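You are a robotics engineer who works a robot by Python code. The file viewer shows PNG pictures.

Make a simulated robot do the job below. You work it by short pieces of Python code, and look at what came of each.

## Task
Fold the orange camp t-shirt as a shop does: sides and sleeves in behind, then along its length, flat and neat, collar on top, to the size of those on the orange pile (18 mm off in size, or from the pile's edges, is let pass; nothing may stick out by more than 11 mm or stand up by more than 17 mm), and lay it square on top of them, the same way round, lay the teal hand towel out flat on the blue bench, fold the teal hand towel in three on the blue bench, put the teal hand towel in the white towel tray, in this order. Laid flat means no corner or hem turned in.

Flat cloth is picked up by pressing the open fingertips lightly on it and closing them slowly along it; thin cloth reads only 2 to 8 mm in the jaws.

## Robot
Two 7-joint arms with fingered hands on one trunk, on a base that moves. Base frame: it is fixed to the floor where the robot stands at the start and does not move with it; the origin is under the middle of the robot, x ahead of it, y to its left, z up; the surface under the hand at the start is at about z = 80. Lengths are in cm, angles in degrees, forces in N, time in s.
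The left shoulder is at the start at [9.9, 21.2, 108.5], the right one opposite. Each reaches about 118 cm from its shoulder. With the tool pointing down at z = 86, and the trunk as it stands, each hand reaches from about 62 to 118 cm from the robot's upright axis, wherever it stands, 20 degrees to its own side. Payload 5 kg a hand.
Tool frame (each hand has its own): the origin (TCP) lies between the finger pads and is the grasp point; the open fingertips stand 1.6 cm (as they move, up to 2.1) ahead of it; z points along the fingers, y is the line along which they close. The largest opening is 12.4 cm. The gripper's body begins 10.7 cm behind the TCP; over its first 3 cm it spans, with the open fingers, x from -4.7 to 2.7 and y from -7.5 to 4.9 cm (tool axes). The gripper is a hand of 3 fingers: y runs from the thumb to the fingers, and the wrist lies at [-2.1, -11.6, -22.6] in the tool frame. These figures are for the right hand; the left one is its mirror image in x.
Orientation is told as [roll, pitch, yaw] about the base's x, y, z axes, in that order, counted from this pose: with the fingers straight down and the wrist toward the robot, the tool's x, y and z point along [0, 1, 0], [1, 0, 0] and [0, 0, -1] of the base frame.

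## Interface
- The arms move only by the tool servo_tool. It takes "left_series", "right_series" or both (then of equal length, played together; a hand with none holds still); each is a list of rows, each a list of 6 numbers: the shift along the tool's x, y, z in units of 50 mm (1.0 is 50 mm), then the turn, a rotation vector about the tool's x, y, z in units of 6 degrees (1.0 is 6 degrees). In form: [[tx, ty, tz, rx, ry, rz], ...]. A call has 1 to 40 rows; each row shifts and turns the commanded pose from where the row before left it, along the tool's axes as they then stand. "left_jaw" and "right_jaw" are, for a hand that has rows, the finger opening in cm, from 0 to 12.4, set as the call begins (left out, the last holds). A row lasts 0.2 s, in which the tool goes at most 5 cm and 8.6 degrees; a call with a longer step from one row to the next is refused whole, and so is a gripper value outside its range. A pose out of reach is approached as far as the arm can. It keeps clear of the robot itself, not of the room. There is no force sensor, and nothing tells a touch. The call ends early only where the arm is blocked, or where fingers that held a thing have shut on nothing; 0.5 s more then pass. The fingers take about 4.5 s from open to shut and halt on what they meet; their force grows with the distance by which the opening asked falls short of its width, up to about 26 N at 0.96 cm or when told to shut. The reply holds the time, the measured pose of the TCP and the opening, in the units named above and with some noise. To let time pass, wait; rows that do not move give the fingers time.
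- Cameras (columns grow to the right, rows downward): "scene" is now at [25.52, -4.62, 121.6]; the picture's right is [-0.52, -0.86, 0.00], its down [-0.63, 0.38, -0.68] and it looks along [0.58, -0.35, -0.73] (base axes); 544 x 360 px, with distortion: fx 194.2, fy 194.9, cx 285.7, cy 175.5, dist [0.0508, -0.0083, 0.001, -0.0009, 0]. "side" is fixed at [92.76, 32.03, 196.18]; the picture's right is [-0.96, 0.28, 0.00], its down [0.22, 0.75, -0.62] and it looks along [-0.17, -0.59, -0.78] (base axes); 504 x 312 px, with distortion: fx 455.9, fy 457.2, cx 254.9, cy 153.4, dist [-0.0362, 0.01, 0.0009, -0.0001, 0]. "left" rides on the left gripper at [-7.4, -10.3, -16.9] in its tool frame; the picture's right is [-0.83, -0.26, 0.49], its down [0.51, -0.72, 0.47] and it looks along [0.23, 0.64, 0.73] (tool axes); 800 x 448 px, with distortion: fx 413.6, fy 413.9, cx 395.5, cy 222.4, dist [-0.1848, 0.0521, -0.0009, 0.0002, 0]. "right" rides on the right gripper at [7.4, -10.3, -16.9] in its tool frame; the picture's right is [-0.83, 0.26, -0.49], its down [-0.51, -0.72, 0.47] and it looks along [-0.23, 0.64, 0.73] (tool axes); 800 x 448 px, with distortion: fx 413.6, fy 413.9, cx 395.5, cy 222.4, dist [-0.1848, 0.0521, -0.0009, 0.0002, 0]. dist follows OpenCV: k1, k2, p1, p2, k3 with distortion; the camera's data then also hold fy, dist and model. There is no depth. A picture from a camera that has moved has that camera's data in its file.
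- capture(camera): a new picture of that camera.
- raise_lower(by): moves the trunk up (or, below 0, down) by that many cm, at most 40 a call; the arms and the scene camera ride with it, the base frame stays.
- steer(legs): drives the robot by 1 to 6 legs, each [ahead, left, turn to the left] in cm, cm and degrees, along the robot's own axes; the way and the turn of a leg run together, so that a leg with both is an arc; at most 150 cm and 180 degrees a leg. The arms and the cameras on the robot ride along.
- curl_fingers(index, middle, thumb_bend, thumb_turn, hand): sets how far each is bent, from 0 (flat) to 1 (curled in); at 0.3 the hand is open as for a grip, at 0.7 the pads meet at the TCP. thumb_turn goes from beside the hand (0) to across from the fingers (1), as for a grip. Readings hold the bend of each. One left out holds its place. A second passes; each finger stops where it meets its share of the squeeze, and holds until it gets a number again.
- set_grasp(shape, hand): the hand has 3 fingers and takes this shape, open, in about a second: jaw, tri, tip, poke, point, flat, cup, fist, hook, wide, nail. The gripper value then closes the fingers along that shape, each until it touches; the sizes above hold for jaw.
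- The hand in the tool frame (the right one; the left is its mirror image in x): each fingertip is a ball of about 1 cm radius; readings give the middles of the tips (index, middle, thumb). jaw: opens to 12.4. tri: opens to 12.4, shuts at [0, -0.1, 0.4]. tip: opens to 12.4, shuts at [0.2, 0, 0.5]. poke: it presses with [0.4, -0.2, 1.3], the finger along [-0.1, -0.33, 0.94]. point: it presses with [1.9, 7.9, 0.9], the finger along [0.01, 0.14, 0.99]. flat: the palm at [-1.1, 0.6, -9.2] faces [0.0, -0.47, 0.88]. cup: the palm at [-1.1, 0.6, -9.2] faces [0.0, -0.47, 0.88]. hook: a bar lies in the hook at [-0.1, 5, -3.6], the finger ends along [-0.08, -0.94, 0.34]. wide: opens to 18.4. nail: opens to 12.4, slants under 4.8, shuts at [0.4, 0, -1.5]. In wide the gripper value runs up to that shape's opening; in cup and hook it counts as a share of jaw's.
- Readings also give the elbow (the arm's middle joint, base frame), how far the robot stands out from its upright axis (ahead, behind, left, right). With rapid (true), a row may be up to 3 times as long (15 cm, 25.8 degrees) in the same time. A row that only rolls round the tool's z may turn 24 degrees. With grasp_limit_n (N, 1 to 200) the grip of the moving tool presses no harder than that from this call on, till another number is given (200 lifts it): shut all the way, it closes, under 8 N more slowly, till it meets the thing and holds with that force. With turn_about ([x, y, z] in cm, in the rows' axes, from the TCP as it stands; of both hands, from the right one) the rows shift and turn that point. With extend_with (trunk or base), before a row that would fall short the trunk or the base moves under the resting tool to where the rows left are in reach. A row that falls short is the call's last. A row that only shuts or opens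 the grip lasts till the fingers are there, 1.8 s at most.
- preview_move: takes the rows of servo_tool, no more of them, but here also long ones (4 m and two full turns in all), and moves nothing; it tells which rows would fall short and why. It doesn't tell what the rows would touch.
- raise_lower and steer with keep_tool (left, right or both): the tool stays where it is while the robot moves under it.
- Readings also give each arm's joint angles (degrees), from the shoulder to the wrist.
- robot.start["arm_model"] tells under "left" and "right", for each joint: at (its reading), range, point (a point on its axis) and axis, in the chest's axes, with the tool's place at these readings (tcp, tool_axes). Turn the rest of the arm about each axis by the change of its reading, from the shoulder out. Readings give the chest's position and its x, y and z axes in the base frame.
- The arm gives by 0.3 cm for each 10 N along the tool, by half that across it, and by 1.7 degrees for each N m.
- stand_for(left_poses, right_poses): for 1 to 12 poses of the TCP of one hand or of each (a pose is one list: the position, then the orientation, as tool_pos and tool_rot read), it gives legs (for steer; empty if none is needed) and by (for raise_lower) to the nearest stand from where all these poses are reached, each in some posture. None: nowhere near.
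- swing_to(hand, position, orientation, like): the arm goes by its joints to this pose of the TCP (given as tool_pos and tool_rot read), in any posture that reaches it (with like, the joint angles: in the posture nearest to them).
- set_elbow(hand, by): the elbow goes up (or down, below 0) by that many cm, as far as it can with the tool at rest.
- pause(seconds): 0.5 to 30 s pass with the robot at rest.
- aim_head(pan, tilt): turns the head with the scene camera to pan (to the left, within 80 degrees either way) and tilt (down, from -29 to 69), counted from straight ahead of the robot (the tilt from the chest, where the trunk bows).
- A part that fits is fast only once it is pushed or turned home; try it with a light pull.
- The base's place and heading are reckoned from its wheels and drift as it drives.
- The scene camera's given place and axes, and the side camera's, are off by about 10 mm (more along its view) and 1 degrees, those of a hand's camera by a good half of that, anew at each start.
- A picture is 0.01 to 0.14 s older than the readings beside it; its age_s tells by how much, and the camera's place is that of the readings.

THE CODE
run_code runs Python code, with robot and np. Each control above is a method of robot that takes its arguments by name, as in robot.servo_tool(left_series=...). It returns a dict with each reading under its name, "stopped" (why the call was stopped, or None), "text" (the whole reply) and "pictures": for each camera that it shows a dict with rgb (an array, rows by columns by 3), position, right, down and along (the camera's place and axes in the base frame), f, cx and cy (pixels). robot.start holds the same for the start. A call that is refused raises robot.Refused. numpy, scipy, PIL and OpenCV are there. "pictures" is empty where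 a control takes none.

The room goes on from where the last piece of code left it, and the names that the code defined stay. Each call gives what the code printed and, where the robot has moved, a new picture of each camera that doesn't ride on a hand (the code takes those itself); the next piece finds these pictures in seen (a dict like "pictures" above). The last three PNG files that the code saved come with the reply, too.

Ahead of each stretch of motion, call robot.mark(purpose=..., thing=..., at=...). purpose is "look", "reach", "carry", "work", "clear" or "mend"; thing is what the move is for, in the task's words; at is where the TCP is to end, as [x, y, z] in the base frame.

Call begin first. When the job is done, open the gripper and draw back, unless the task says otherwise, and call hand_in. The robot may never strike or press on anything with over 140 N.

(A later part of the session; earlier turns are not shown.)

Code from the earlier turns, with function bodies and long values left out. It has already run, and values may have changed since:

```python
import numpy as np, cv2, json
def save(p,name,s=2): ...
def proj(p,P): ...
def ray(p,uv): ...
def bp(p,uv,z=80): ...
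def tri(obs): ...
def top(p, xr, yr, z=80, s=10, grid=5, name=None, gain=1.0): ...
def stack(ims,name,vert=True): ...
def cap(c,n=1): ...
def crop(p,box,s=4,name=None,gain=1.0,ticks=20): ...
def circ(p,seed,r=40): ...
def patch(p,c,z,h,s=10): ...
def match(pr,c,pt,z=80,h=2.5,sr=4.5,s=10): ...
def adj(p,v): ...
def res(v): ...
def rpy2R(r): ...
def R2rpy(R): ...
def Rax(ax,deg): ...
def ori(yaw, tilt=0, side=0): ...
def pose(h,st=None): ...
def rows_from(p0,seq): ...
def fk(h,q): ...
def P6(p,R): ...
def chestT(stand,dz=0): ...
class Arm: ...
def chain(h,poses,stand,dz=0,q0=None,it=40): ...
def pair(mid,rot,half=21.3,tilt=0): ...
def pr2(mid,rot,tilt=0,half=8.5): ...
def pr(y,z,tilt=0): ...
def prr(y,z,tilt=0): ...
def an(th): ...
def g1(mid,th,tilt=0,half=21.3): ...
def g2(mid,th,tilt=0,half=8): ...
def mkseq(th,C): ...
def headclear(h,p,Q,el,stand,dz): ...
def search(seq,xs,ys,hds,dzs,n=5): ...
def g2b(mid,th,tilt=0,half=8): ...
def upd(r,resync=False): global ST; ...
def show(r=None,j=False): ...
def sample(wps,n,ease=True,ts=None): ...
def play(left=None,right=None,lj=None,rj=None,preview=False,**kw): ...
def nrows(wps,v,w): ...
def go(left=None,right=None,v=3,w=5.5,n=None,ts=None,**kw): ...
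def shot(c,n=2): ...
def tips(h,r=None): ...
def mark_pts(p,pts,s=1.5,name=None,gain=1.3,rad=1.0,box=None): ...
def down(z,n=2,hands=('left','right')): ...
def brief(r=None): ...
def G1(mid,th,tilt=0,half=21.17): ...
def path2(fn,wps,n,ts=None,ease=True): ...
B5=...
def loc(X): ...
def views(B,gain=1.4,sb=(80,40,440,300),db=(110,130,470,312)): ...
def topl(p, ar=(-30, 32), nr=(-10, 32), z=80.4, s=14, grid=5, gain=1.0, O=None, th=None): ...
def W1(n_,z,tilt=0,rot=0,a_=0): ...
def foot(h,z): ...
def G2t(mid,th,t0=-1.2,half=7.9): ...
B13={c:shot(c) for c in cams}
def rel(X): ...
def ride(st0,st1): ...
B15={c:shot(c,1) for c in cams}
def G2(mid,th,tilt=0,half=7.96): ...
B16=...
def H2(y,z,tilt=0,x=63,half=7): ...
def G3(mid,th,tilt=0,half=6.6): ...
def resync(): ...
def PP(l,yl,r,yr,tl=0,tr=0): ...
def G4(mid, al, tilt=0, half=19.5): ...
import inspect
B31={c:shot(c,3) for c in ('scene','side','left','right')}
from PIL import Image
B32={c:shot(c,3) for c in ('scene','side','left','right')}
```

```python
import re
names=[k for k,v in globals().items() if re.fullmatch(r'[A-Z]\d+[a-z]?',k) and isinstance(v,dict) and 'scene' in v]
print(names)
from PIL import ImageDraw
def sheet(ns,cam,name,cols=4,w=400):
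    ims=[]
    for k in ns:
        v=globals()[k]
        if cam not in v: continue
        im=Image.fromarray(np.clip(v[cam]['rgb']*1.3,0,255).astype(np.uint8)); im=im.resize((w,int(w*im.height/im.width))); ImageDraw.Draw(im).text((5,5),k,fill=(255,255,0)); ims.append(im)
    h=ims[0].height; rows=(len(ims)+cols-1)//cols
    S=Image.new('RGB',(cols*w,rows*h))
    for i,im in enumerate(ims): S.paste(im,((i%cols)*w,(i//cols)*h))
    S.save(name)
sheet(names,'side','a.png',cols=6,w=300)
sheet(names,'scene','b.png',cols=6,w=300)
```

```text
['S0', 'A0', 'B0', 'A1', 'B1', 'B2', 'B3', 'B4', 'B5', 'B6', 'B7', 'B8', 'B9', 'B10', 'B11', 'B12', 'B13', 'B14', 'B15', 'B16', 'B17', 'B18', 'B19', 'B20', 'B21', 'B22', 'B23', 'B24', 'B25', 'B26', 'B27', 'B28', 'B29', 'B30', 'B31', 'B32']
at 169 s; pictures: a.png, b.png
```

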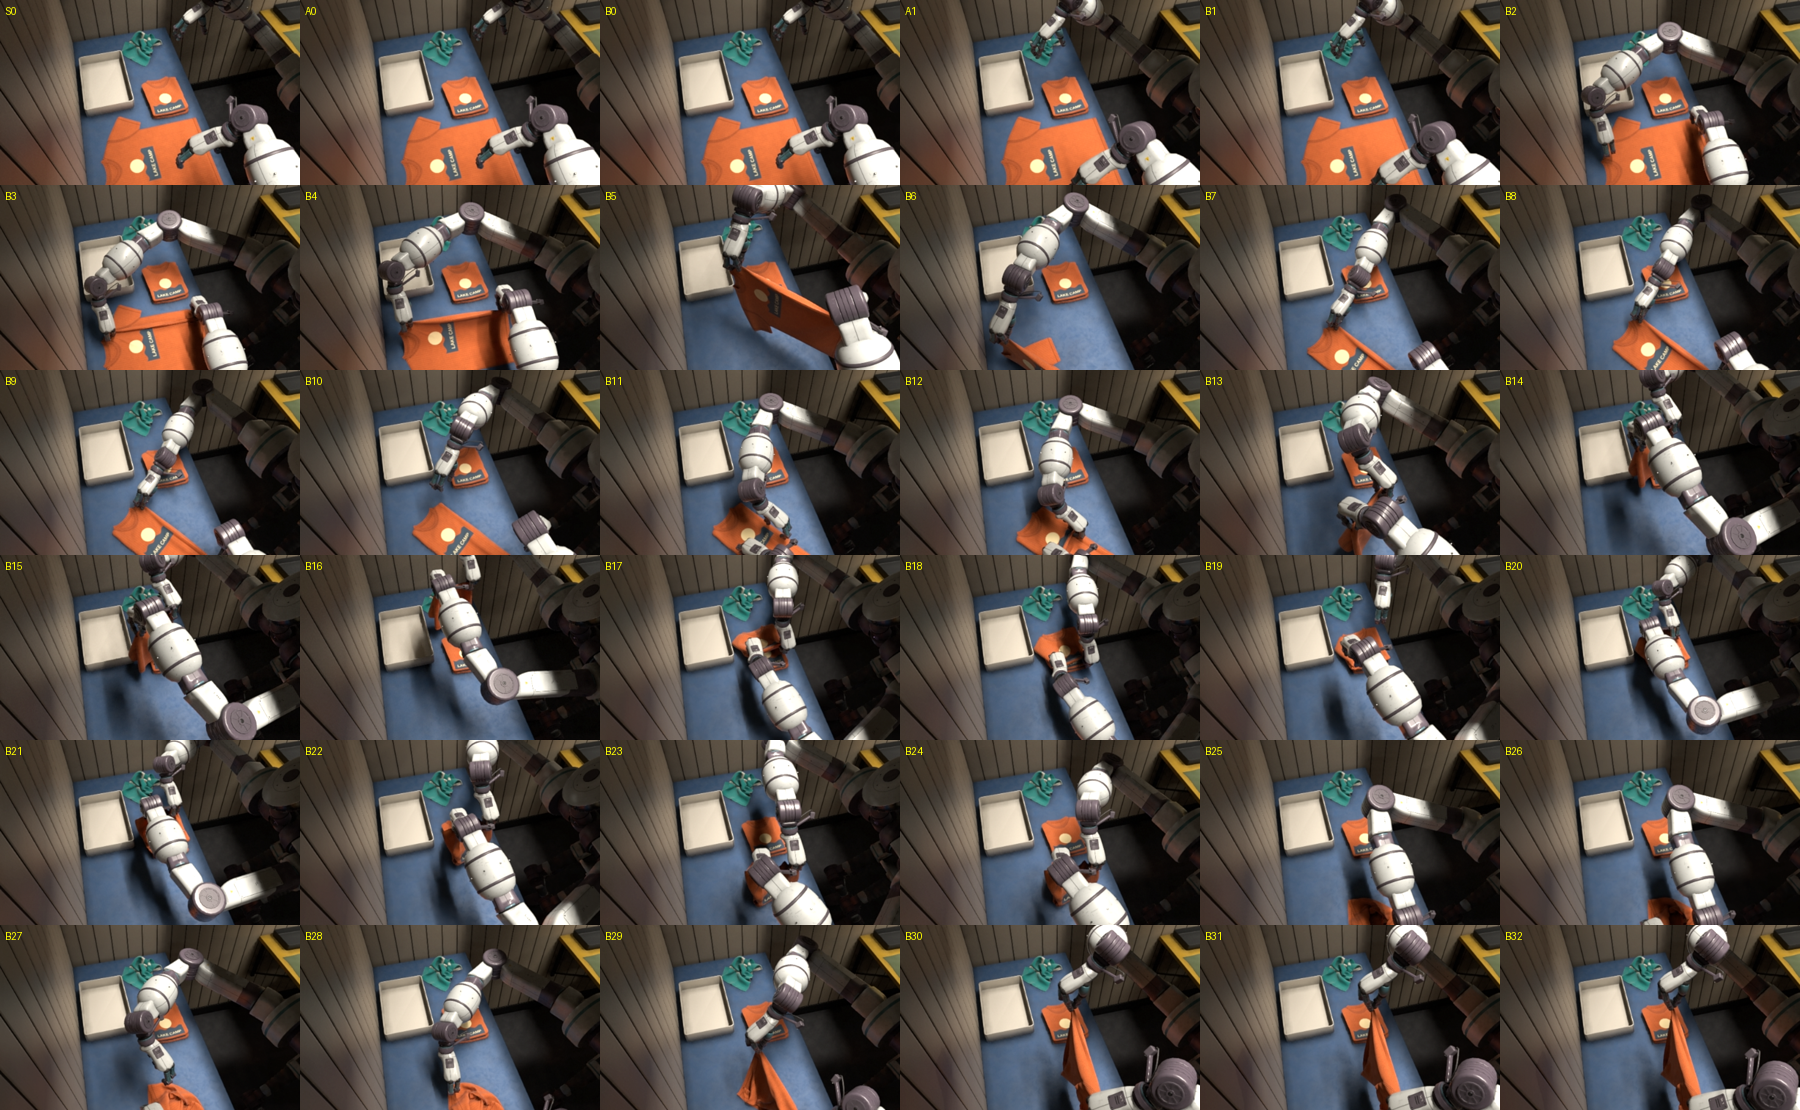

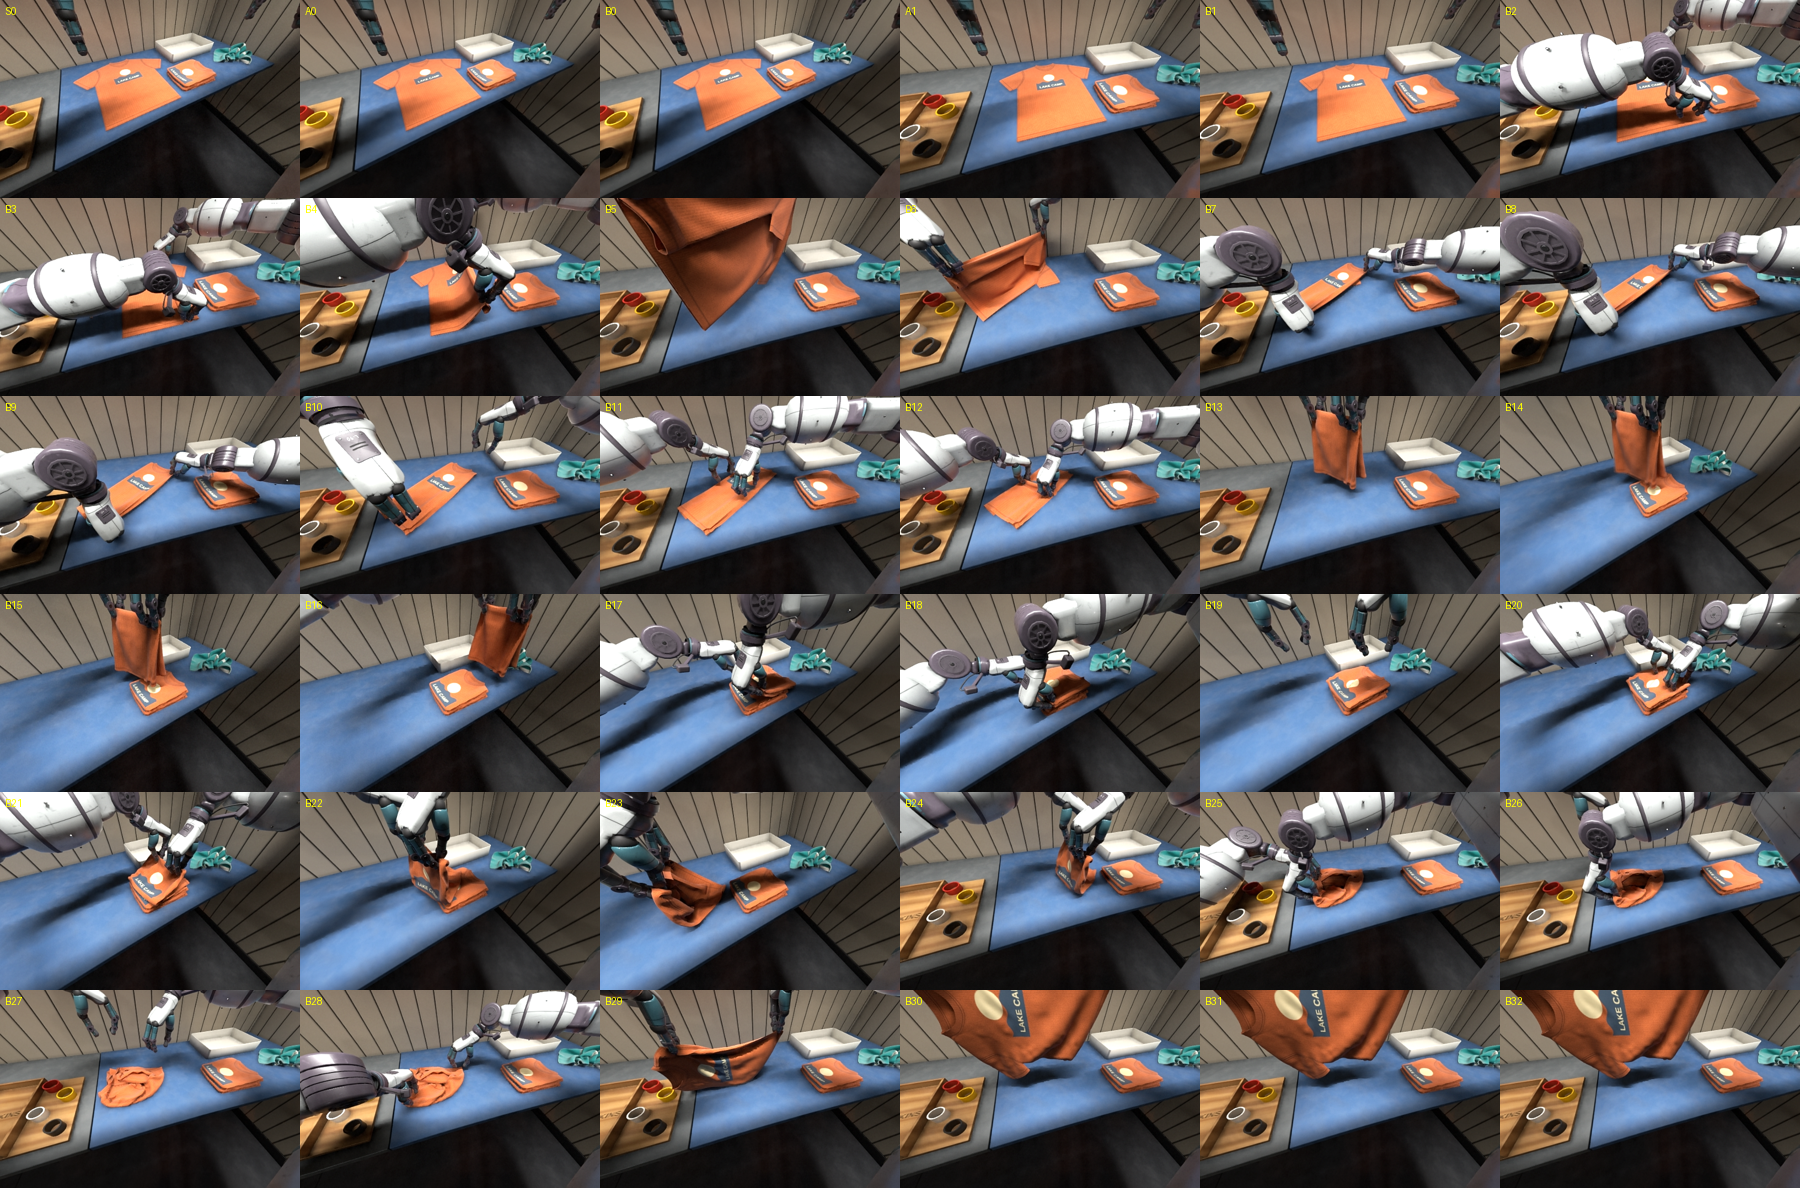

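```python
stack([crop(B13['scene'],(170,0,330,190),4,gain=1.6),crop(B15['scene'],(170,0,330,190),4,gain=1.6),crop(B16['scene'],(290,0,450,190),4,gain=1.6)],'a.png',False)
def im(p,g=1.3): return Image.fromarray(np.clip(p['rgb']*g,0,255).astype(np.uint8))
print(B13.keys(),B15.keys())
stack([stack([im(B13['left']),im(B13['right'])],'t.png',False) or Image.open('t.png').copy(),stack([im(B15['left']),im(B15['right'])],'t.png',False) or Image.open('t.png').copy()],'b.png',True)
stack([crop(B5['scene'],(60,0,400,260),2.5,gain=1.6),crop(B5['side'],(180,80,480,312),2.8,gain=1.3)],'c.png',False)
```

```text
dict_keys(['scene', 'side', 'left', 'right']) dict_keys(['scene', 'side', 'left', 'right'])
at 169 s; pictures: t.png, b.png, c.png
```

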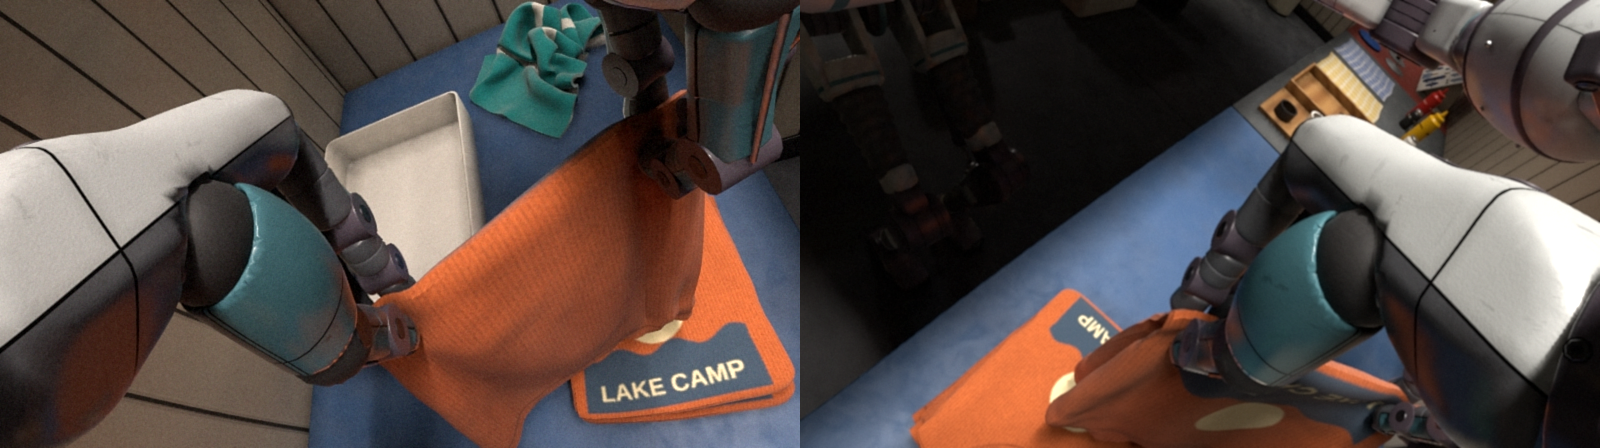

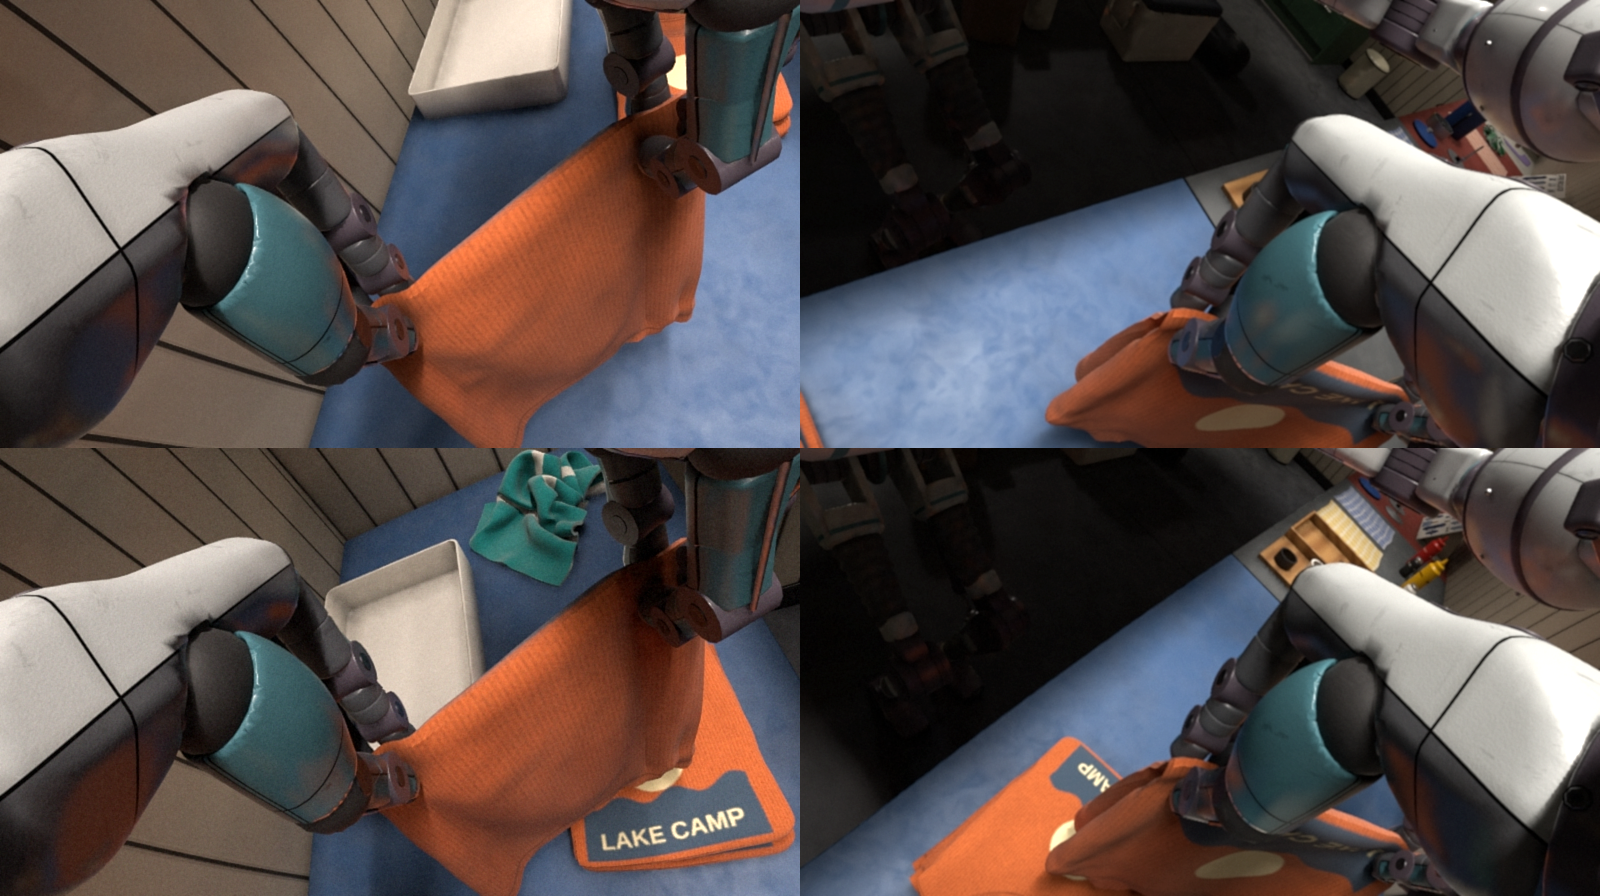

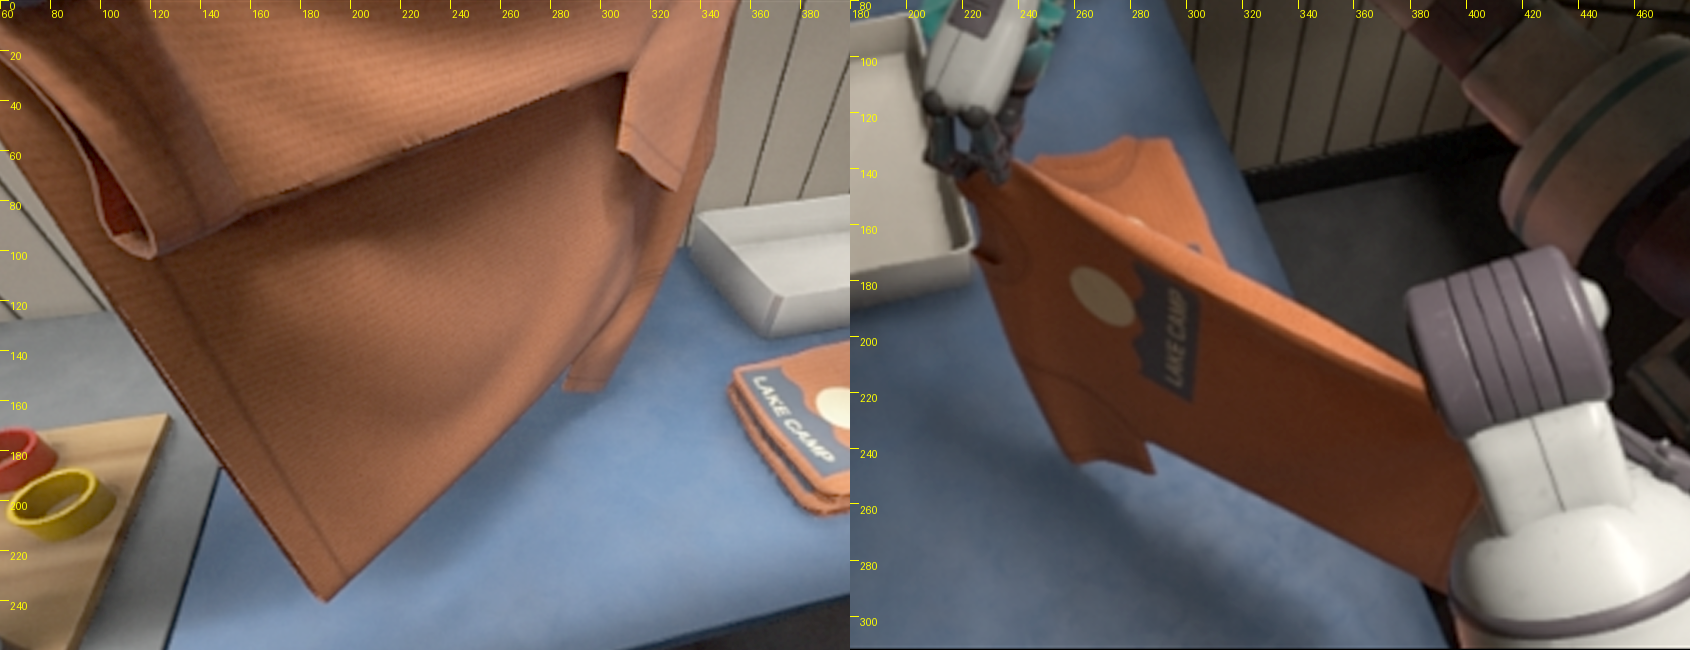

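```python
def onplane(p,uv,P0,nrm):
    A=np.ravel(bp(p,uv,80)); Bq=np.ravel(bp(p,uv,100)); d=Bq-A; t=((np.array(P0)-A)@nrm)/(d@nrm); return A+t*d
a,n=an(82)
for nn in (0,2,4): print(nn,onplane(B32['scene'],(209,160),np.array([71,-7,123])+nn*n,n).round(1))
s1=path2(G4,[[71,-7,123,82,0,20.6],[86,-8.3,122.5,87,0,20.4],[99,-9.3,117.5,91,0,20.3]],10)
s2=path2(G4,[[99,-9.3,117.5,91,0,20.3],[68,-9.3,91,91,0,20.3]],16)
seq={h:s1[h]+s2[h] for h in s1}
print(np.array([np.r_[l[0],r_[0]] for l,r_ in zip(seq['left'],seq['right'])]).round(1))
s3=path2(G4,[[68,-9.3,91,91,0,20.3],[58,-9.3,85.5,91,5,20.3],[59,-9.3,82.6,91,8,20.3]],8)
print(play(preview=True,**{h:seq[h]+s3[h] for h in seq}))
```

```text
0 [72.9  6.8 85.9]
2 [70.9  6.4 87.7]
4 [68.8  6.1 89.4]
[[ 75.5  13.2 123.   70.3 -27.6 123. ]
 [ 77.9  13.  123.   73.3 -27.8 123. ]
 [ 80.8  12.7 122.9  77.  -28.1 122.9]
 [ 83.9  12.4 122.7  80.9 -28.4 122.7]
 [ 87.1  12.1 122.5  84.9 -28.7 122.5]
 [ 90.1  11.8 121.9  88.8 -28.9 121.9]
 [ 93.   11.5 120.8  92.3 -29.2 120.8]
 [ 95.4  11.3 119.6  95.3 -29.4 119.6]
 [ 97.3  11.1 118.4  97.7 -29.5 118.4]
 [ 98.6  11.  117.5  99.4 -29.6 117.5]
 [ 97.6  11.  116.6  98.3 -29.6 116.6]
 [ 96.2  11.  115.4  96.9 -29.6 115.4]
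 [ 94.5  11.  113.9  95.2 -29.6 113.9]
 [ 92.5  11.  112.2  93.2 -29.6 112.2]
 [ 90.3  11.  110.4  91.  -29.6 110.4]
 [ 88.   11.  108.4  88.7 -29.6 108.4]
 [ 85.6  11.  106.4  86.3 -29.6 106.4]
 [ 83.1  11.  104.2  83.9 -29.6 104.2]
 [ 80.7  11.  102.1  81.4 -29.6 102.1]
 [ 78.3  11.  100.1  79.  -29.6 100.1]
 [ 76.   11.   98.1  76.7 -29.6  98.1]
 [ 73.8  11.   96.3  74.5 -29.6  96.3]
 [ 71.8  11.   94.6  72.5 -29.6  94.6]
 [ 70.1  11.   93.1  70.8 -29.6  93.1]
 [ 68.7  11.   91.9  69.4 -29.6  91.9]
 [ 67.6  11.   91.   68.4 -29.6  91. ]]
right hand would fall short: row 29, 30 (row 29: joint 4 at its end (1 is at the shoulder); short by 3.5 cm and 1.0 degrees; the last pose is in reach with the trunk moved by 5.0 cm; with extend_with the robot looks for a place from which the rows are in reach)
left fingertips at the last pose, as now bent (base frame): [[59.0, 10.0, 82.1], [59.1, 12.5, 82.2], [57.3, 11.0, 82.3]]
right fingertips at the last pose, as now bent (base frame): [[60.1, -28.6, 81.8], [59.5, -31.3, 82.1], [58.8, -29.7, 82.2]]
{'stopped': None, 'text': 'right hand would fall short: row 29, 30 (row 29: joint 4 at its end (1 is at the shoulder); short by 3.5 cm and 1.0 degrees; the last pose is in reach with the trunk moved by 5.0 cm; with extend_with the robot looks for a place from which the rows are in reach)\nleft fingertips at the last pose, as now bent (base frame): [[59.0, 10.0, 82.1], [59.1, 12.5, 82.2], [57.3, 11.0, 82.3]]\nright fingertips at the last pose, as now bent (base frame): [[60.1, -28.6, 81.8], [59.5, -31.3, 82.1], [58.8, -29.7, 82.2]]', 'right hand would fall short': 'row 29, 30 (row 29: joint 4 at its end (1 is at the shoulder); short by 3.5 cm and 1.0 degrees; the last pose is in reach with the trunk moved by 5.0 cm; with extend_with the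 robot looks for a place from which the rows are in reach)', 'left fingertips at the last pose, as now bent (base frame)': [[59.0, 10.0, 82.1], [59.1, 12.5, 82.2], [57.3, 11.0, 82.3]], 'right fingertips at the last pose, as now bent (base frame)': [[60.1, -28.6, 81.8], [59.5, -31.3, 82.1], [58.8, -29.7, 82.2]], 'pictures': {}}
at 169 s; pictures: scene, side
```

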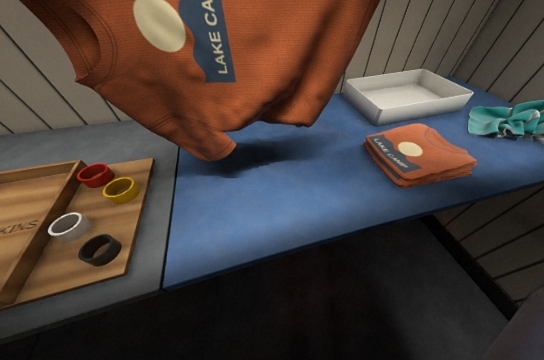

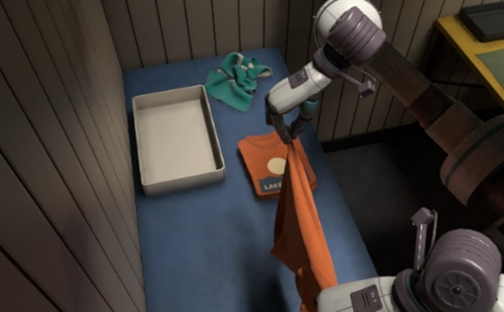

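```python
print(PP([60,10,83],0,[60,-30,83],0))
import dis
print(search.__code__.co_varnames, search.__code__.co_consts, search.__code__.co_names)
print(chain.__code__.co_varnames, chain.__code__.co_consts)
lay=[G4([99,-9.3,117.5],91,0,20.3),G4([80,-9.3,101],91,0,20.3),G4([58,-9.3,85],91,5,20.3),G4([59,-9.3,82.6],91,8,20.3)]
st2=[PP([92,3,82],0,[83,-30,82],0),PP([77,3,95],0,[77,-30,88],0),PP([61,3,83],0,[71,-30,83],0)]
print(search(lay+st2,[-10,-5,0],[-15,-8,0],[-10,0,12],[0,5],8))
```

```text
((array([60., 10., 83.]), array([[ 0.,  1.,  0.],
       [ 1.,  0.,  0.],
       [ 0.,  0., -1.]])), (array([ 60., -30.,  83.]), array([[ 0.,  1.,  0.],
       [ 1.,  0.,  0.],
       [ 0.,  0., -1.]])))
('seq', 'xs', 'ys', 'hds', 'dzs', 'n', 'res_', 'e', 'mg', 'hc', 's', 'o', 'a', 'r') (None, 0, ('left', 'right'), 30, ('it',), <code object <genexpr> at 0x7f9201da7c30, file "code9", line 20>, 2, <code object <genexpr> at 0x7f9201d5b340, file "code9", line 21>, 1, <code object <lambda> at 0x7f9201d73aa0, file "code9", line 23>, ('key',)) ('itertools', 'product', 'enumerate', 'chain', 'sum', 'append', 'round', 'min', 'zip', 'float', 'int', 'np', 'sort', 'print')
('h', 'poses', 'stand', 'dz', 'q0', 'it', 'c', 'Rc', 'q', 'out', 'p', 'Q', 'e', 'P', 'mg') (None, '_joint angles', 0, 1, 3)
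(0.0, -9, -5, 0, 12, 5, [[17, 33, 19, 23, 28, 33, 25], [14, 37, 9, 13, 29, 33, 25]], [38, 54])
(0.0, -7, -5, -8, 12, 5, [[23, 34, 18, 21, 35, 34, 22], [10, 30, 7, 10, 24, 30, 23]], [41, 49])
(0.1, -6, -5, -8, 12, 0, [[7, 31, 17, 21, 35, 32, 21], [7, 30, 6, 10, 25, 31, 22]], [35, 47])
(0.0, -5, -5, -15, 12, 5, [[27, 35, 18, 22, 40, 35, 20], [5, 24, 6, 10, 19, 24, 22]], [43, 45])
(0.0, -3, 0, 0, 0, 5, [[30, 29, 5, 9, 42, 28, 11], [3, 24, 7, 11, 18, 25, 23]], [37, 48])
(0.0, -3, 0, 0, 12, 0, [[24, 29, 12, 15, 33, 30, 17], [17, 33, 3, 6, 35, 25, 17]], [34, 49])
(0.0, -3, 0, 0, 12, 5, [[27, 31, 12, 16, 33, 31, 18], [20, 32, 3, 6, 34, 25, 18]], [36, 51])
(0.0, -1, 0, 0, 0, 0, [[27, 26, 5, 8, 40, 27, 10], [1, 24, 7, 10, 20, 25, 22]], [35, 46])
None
at 169 s; pictures: none, as the robot has not moved
```

```python
def arr(kind,cx,y,z,half=7.5):
    if kind=='a': return PP([cx+half,y,z],-90,[cx-half,y,z],90)
    if kind=='b': return PP([cx-half,y,z],-90,[cx+half,y,z],90)
    if kind=='g': return PP([cx+half,y,z],-118,[cx-half,y,z],-62)
    if kind=='d': return PP([cx-half,y,z],-65,[cx+half,y,z],65)
import time
for k in 'abd':
    t0=time.time()
    s=[arr(k,67,-30,82),arr(k,67,-8,100),arr(k,67,14,83),arr(k,65,-12,110),arr(k,62.7,-38,107),arr(k,62.7,-58,87)]
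    print(k); search(s,[-5,5],[-25,-12,0],[-15,0,12],[0,5],4); print(time.time()-t0)
k='g'; s=[arr(k,67,-30,82),arr(k,67,-8,100),arr(k,67,14,83),arr(k,65,-12,110),arr(k,62.7,-38,107),arr(k,62.7,-58,87)]
search(s,[-5,5],[0,15,30],[-50,-35],[0,5],4)
```

```text
a
(15.1, 0, 5, -12, 12, 0, [[26, 33, 35, 30, 16, 0], [12, 15, 0, 17, 17, 21]], [37, 35])
(15.8, 0, 5, -12, 12, 5, [[26, 36, 37, 33, 17, 0], [13, 13, 0, 14, 14, 24]], [39, 36])
(18.7, 0, 5, 0, 0, 0, [[28, 37, 39, 32, 18, 0], [22, 19, 0, 22, 26, 21]], [37, 37])
(19.5, 0, 5, 0, 0, 5, [[29, 39, 40, 35, 19, 0], [23, 17, 0, 19, 26, 25]], [38, 39])
2.422748565673828
b
(9.6, 0, 5, -12, 12, 0, [[32, 26, 26, 30, 20, 0], [34, 18, 0, 22, 33, 29]], [33, 50])
(10.0, 0, 5, -12, 12, 5, [[32, 25, 27, 27, 21, 0], [35, 18, 0, 23, 34, 33]], [33, 51])
(15.7, 0, 5, 0, 0, 0, [[32, 23, 16, 29, 19, 0], [30, 14, 0, 17, 28, 29]], [34, 49])
(16.2, 0, 5, 0, 0, 5, [[32, 22, 17, 26, 20, 0], [27, 14, 0, 18, 29, 28]], [34, 51])
2.387638568878174
d
(9.2, 0, 5, -12, 12, 0, [[28, 19, 18, 23, 21, 0], [26, 19, 0, 24, 30, 36]], [30, 48])
(9.7, 0, 5, -12, 12, 5, [[29, 17, 19, 20, 21, 0], [27, 19, 0, 25, 27, 40]], [30, 47])
(14.3, 0, -5, -12, 12, 0, [[31, 34, 33, 35, 20, 0], [34, 15, 0, 18, 42, 42]], [36, 52])
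(14.3, 0, 5, 0, 0, 0, [[31, 17, 9, 23, 19, 0], [34, 16, 0, 20, 38, 36]], [31, 46])
2.423564910888672
(59.2, 0, 5, 30, -35, 0, [[35, 32, 35, 28, 19, 0], [8, 0, 0, 0, 15, 17]], [36, 30])
(60.0, 0, 5, 30, -35, 5, [[35, 35, 36, 30, 21, 0], [8, 0, 0, 0, 16, 17]], [38, 33])
(96.6, 0, 5, 15, -35, 0, [[43, 31, 31, 26, 31, 11], [0, 0, 0, 0, 8, 17]], [41, 26])
(98.0, 0, -5, 30, -35, 0, [[23, 28, 36, 23, 0, 0], [0, 0, 0, 0, 5, 7]], [36, 35])
at 169 s; pictures: none, as the robot has not moved
```

```python
lay=[G4([98,-5.5,117.5],94,0,20.3),G4([80,-7.5,101],96,0,20.3),G4([59,-9.8,85],97,5,20.3),G4([60,-9.6,82.6],97,8,20.3)]
st2=[PP([92,6,82],6,[86,-28,82],6),PP([77,4,95],6,[80,-29,88],6),PP([61,3,83],6,[74,-29.5,83],6)]
search(lay+st2,[-8,-4],[-3,3],[12.7,20],[0],8)
def arr2(kind,c,al,z,half=7.5,toe=0):
    a,n=an(al); c=np.array([c[0],c[1],z])
    if kind=='a': return PP(c-half*n,al-180-toe,c+half*n,al+toe)
    if kind=='b': return PP(c+half*n,al-180+toe,c-half*n,al-toe)
for k,toe in (('a',0),('b',0),('b',20)):
    s=[arr2(k,(70.5,-29.5),95,82,toe=toe),arr2(k,(68.6,-8),95,100,toe=toe),arr2(k,(66.7,13.5),95,83,toe=toe),arr2(k,(68.6,-8),95,110,toe=toe)]
    print(k,toe); search(s,[-8,-4],[-3,3],[12.7,20],[0],4)
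```

```text
(0.0, -13, -4, 3, 12.7, 0, [[20, 28, 18, 21, 27, 29, 25], [13, 38, 14, 17, 31, 38, 29]], [35, 57])
(0.0, -10, -4, -3, 12.7, 0, [[24, 29, 16, 19, 33, 29, 22], [10, 34, 11, 14, 27, 34, 26]], [36, 53])
(0.3, -6, -4, -3, 20, 0, [[6, 31, 20, 23, 22, 31, 27], [20, 38, 9, 12, 39, 33, 24]], [32, 55])
(311.2, 0, -8, 3, 12.7, 0, [[0, 0, 0, 0, 0, 0, 0], [7, 35, 20, 23, 28, 35, 35]], [26, 55])
(314.6, 0, -8, 3, 20, 0, [[0, 0, 0, 0, 0, 0, 0], [18, 46, 18, 21, 40, 41, 32]], [26, 58])
(315.2, 0, -4, 3, 20, 0, [[0, 0, 0, 0, 0, 0, 0], [23, 41, 13, 15, 44, 35, 27]], [25, 59])
(319.1, 0, -8, -3, 20, 0, [[0, 0, 0, 0, 0, 0, 0], [15, 41, 15, 18, 34, 39, 30]], [26, 58])
(329.4, 0, -8, -3, 12.7, 0, [[0, 0, 0, 0, 0, 0, 0], [4, 30, 17, 20, 24, 31, 32]], [26, 54])
a 0
(0.0, -7, -4, -3, 12.7, 0, [[7, 30, 37, 27], [35, 29, 7, 29]], [42, 48])
(0.0, -1, -8, -3, 12.7, 0, [[1, 26, 35, 23], [35, 28, 6, 26]], [39, 51])
(2.4, 0, -4, 3, 12.7, 0, [[0, 24, 39, 22], [38, 30, 14, 30]], [38, 49])
(8.2, 0, -4, -3, 20, 0, [[0, 20, 36, 17], [33, 26, 16, 31]], [38, 50])
b 0
(0.0, -8, -4, -3, 20, 0, [[8, 30, 40, 28], [31, 29, 11, 27]], [41, 57])
(0.0, -7, -4, 3, 12.7, 0, [[10, 33, 35, 30], [28, 24, 7, 22]], [42, 56])
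(0.0, -6, -8, -3, 20, 0, [[6, 28, 40, 25], [28, 26, 9, 24]], [41, 58])
(0.0, -4, -8, 3, 12.7, 0, [[8, 31, 42, 28], [25, 21, 4, 18]], [43, 57])
b 20
(0.0, -10, -4, -3, 20, 0, [[10, 32, 34, 30], [39, 32, 12, 30]], [39, 55])
(0.0, -8, -8, -3, 20, 0, [[8, 30, 40, 28], [35, 29, 10, 27]], [41, 57])
(0.0, -8, -4, 3, 12.7, 0, [[12, 35, 29, 33], [34, 27, 8, 25]], [39, 54])
(0.0, -7, -8, 3, 12.7, 0, [[10, 33, 35, 31], [29, 24, 7, 22]], [42, 56])
at 169 s; pictures: none, as the robot has not moved
```

```python
show()
robot.mark(purpose="work",thing="orange camp t-shirt",at=[60,-9.6,82.6])
r=robot.steer(legs=[[-8.5,3.5,0]],keep_tool="both"); upd(r); resync(); show(j=True)
print({k:v for k,v in r.items() if 'base' in k.lower() or 'robot' in k.lower()})
s1=path2(G4,[[71,-7,123,82,0,20.6],[85,-6.3,122.5,88.5,0,20.4],[98,-5.5,117.5,94,0,20.3]],10)
s2=path2(G4,[[98,-5.5,117.5,94,0,20.3],[68,-8.8,91,96.5,0,20.3]],16)
seq={h:s1[h]+s2[h] for h in s1}
s3=path2(G4,[[68,-8.8,91,96.5,0,20.3],[59,-9.8,85.5,97,5,20.3],[60,-9.6,82.6,97,8,20.3]],8)
print(play(preview=True,**{h:seq[h]+s3[h] for h in seq})['text'])
```

```text
t 168.4 stopped None
left [74.04, 13.2, 122.99] [-0.1, 0.0, -7.9] w 0.0 err [ 0.17 -0.2  -0.01] 0.1 [0.7, 0.71, 0.7, 1.0] 
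right [68.32, -27.42, 122.84] [0.0, 0.0, -8.0] w 0.0 err [ 0.19 -0.02 -0.16] 0.0 [0.7, 0.72, 0.7, 1.0] 
t 171.6 stopped None
left [74.12, 13.25, 122.94] [-0.1, 0.1, -7.9] w 0.0 err [ 0.08 -0.05  0.08] 0.0 [0.7, 0.71, 0.7, 1.0] ([145.1, 22.7, -70.3, 85.9, 80.1, -91.2, 43.0], [39.41, 48.0, 124.4])
right [68.54, -27.39, 122.73] [0.0, 0.1, -7.9] w 0.0 err [ 0.16 -0.02 -0.1 ] 0.0 [0.7, 0.72, 0.7, 1.0] ([-9.4, 109.3, 85.5, 107.9, 84.4, -100.4, 52.8], [33.71, -57.5, 121.68])
{'robot x, y, heading': [-3.77, 0.87, 12.8]}
every row is in reach
left fingertips at the last pose, as now bent (base frame): [[57.9, 9.7, 82.1], [57.7, 12.2, 82.2], [56.1, 10.4, 82.4]]
right fingertips at the last pose, as now bent (base frame): [[63.0, -28.6, 81.8], [62.8, -31.4, 82.1], [61.9, -29.8, 82.2]]
every row is in reach
left fingertips at the last pose, as now bent (base frame): [[57.9, 9.7, 82.1], [57.7, 12.2, 82.2], [56.1, 10.4, 82.4]]
right fingertips at the last pose, as now bent (base frame): [[63.0, -28.6, 81.8], [62.8, -31.4, 82.1], [61.9, -29.8, 82.2]]
at 172 s; pictures: scene, side
```

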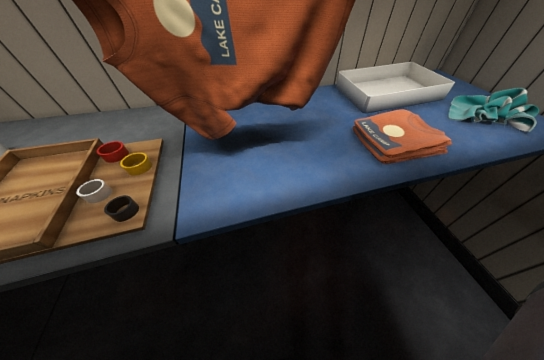

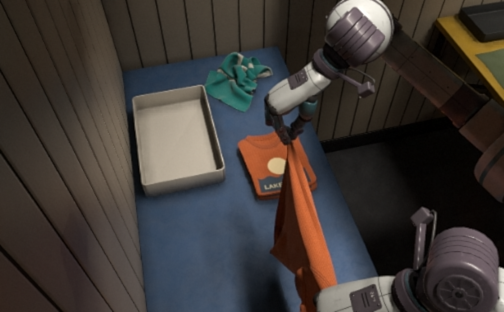

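```python
r=play(**seq); show()
B33={c:shot(c,3) for c in ('scene','side','left','right')}
stack([crop(B33['scene'],(120,40,400,240),3.5,gain=1.4),crop(B33['side'],(120,140,400,312),3.5,gain=1.3)],'a.png',True)
stack([im(B33['left'],1.1),im(B33['right'],1.1)],'c.png',True)
```

```text
t 178.1 stopped None
left [65.7, 11.31, 91.08] [-0.2, 0.0, 6.7] w 0.0 err [-0.   -0.06  0.08] 0.3 [0.7, 0.71, 0.7, 1.0] 
right [70.37, -28.93, 90.97] [-0.2, 0.0, 6.4] w 0.0 err [ 0.07  0.04 -0.03] 0.2 [0.7, 0.72, 0.7, 1.0]
at 179 s; pictures: scene, side, a.png, c.png
```

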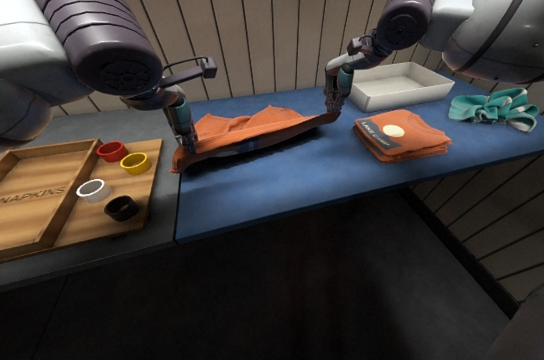

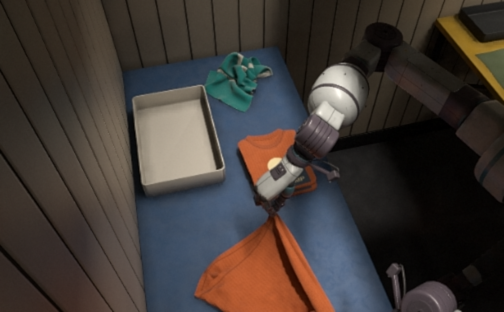

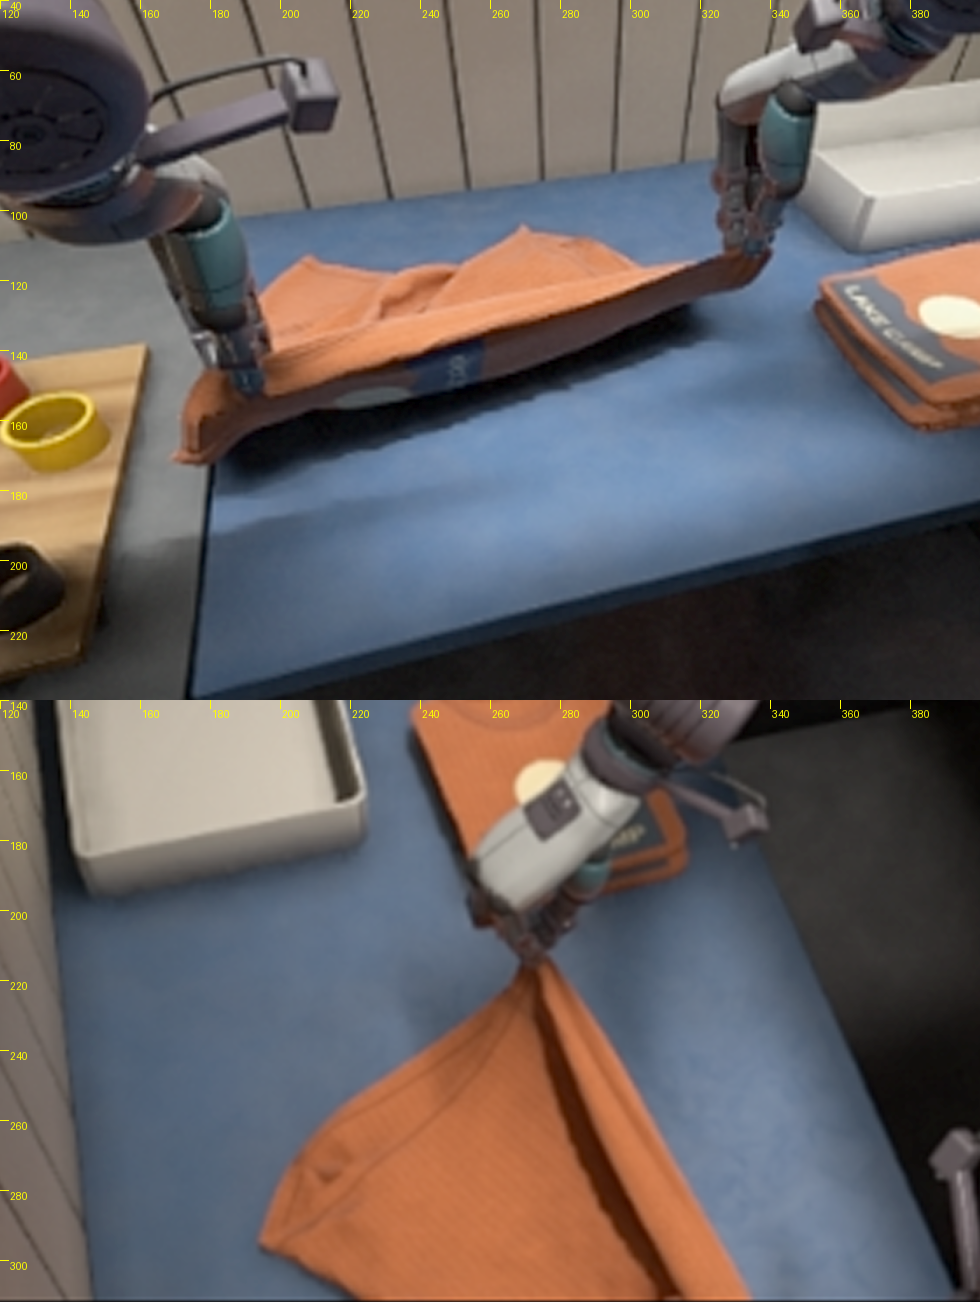

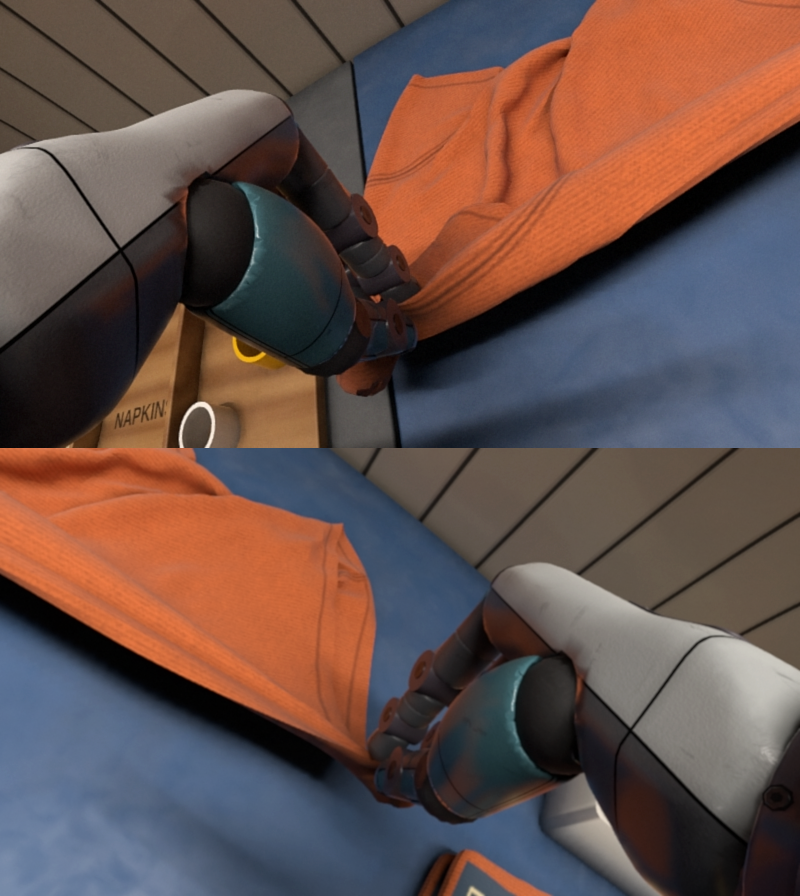

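```python
crop(B33['right'],(240,40,440,340),4,'a.png',gain=1.2)
crop(B33['left'],(340,0,700,300),3.5,'b.png',gain=1.2)
stack([top(B33[c],(55,105),(-36,24),80.5,9,gain=1.2) for c in ('left','right','side')],'c.png',False)
```

```text
at 179 s; pictures: a.png, b.png, c.png
```

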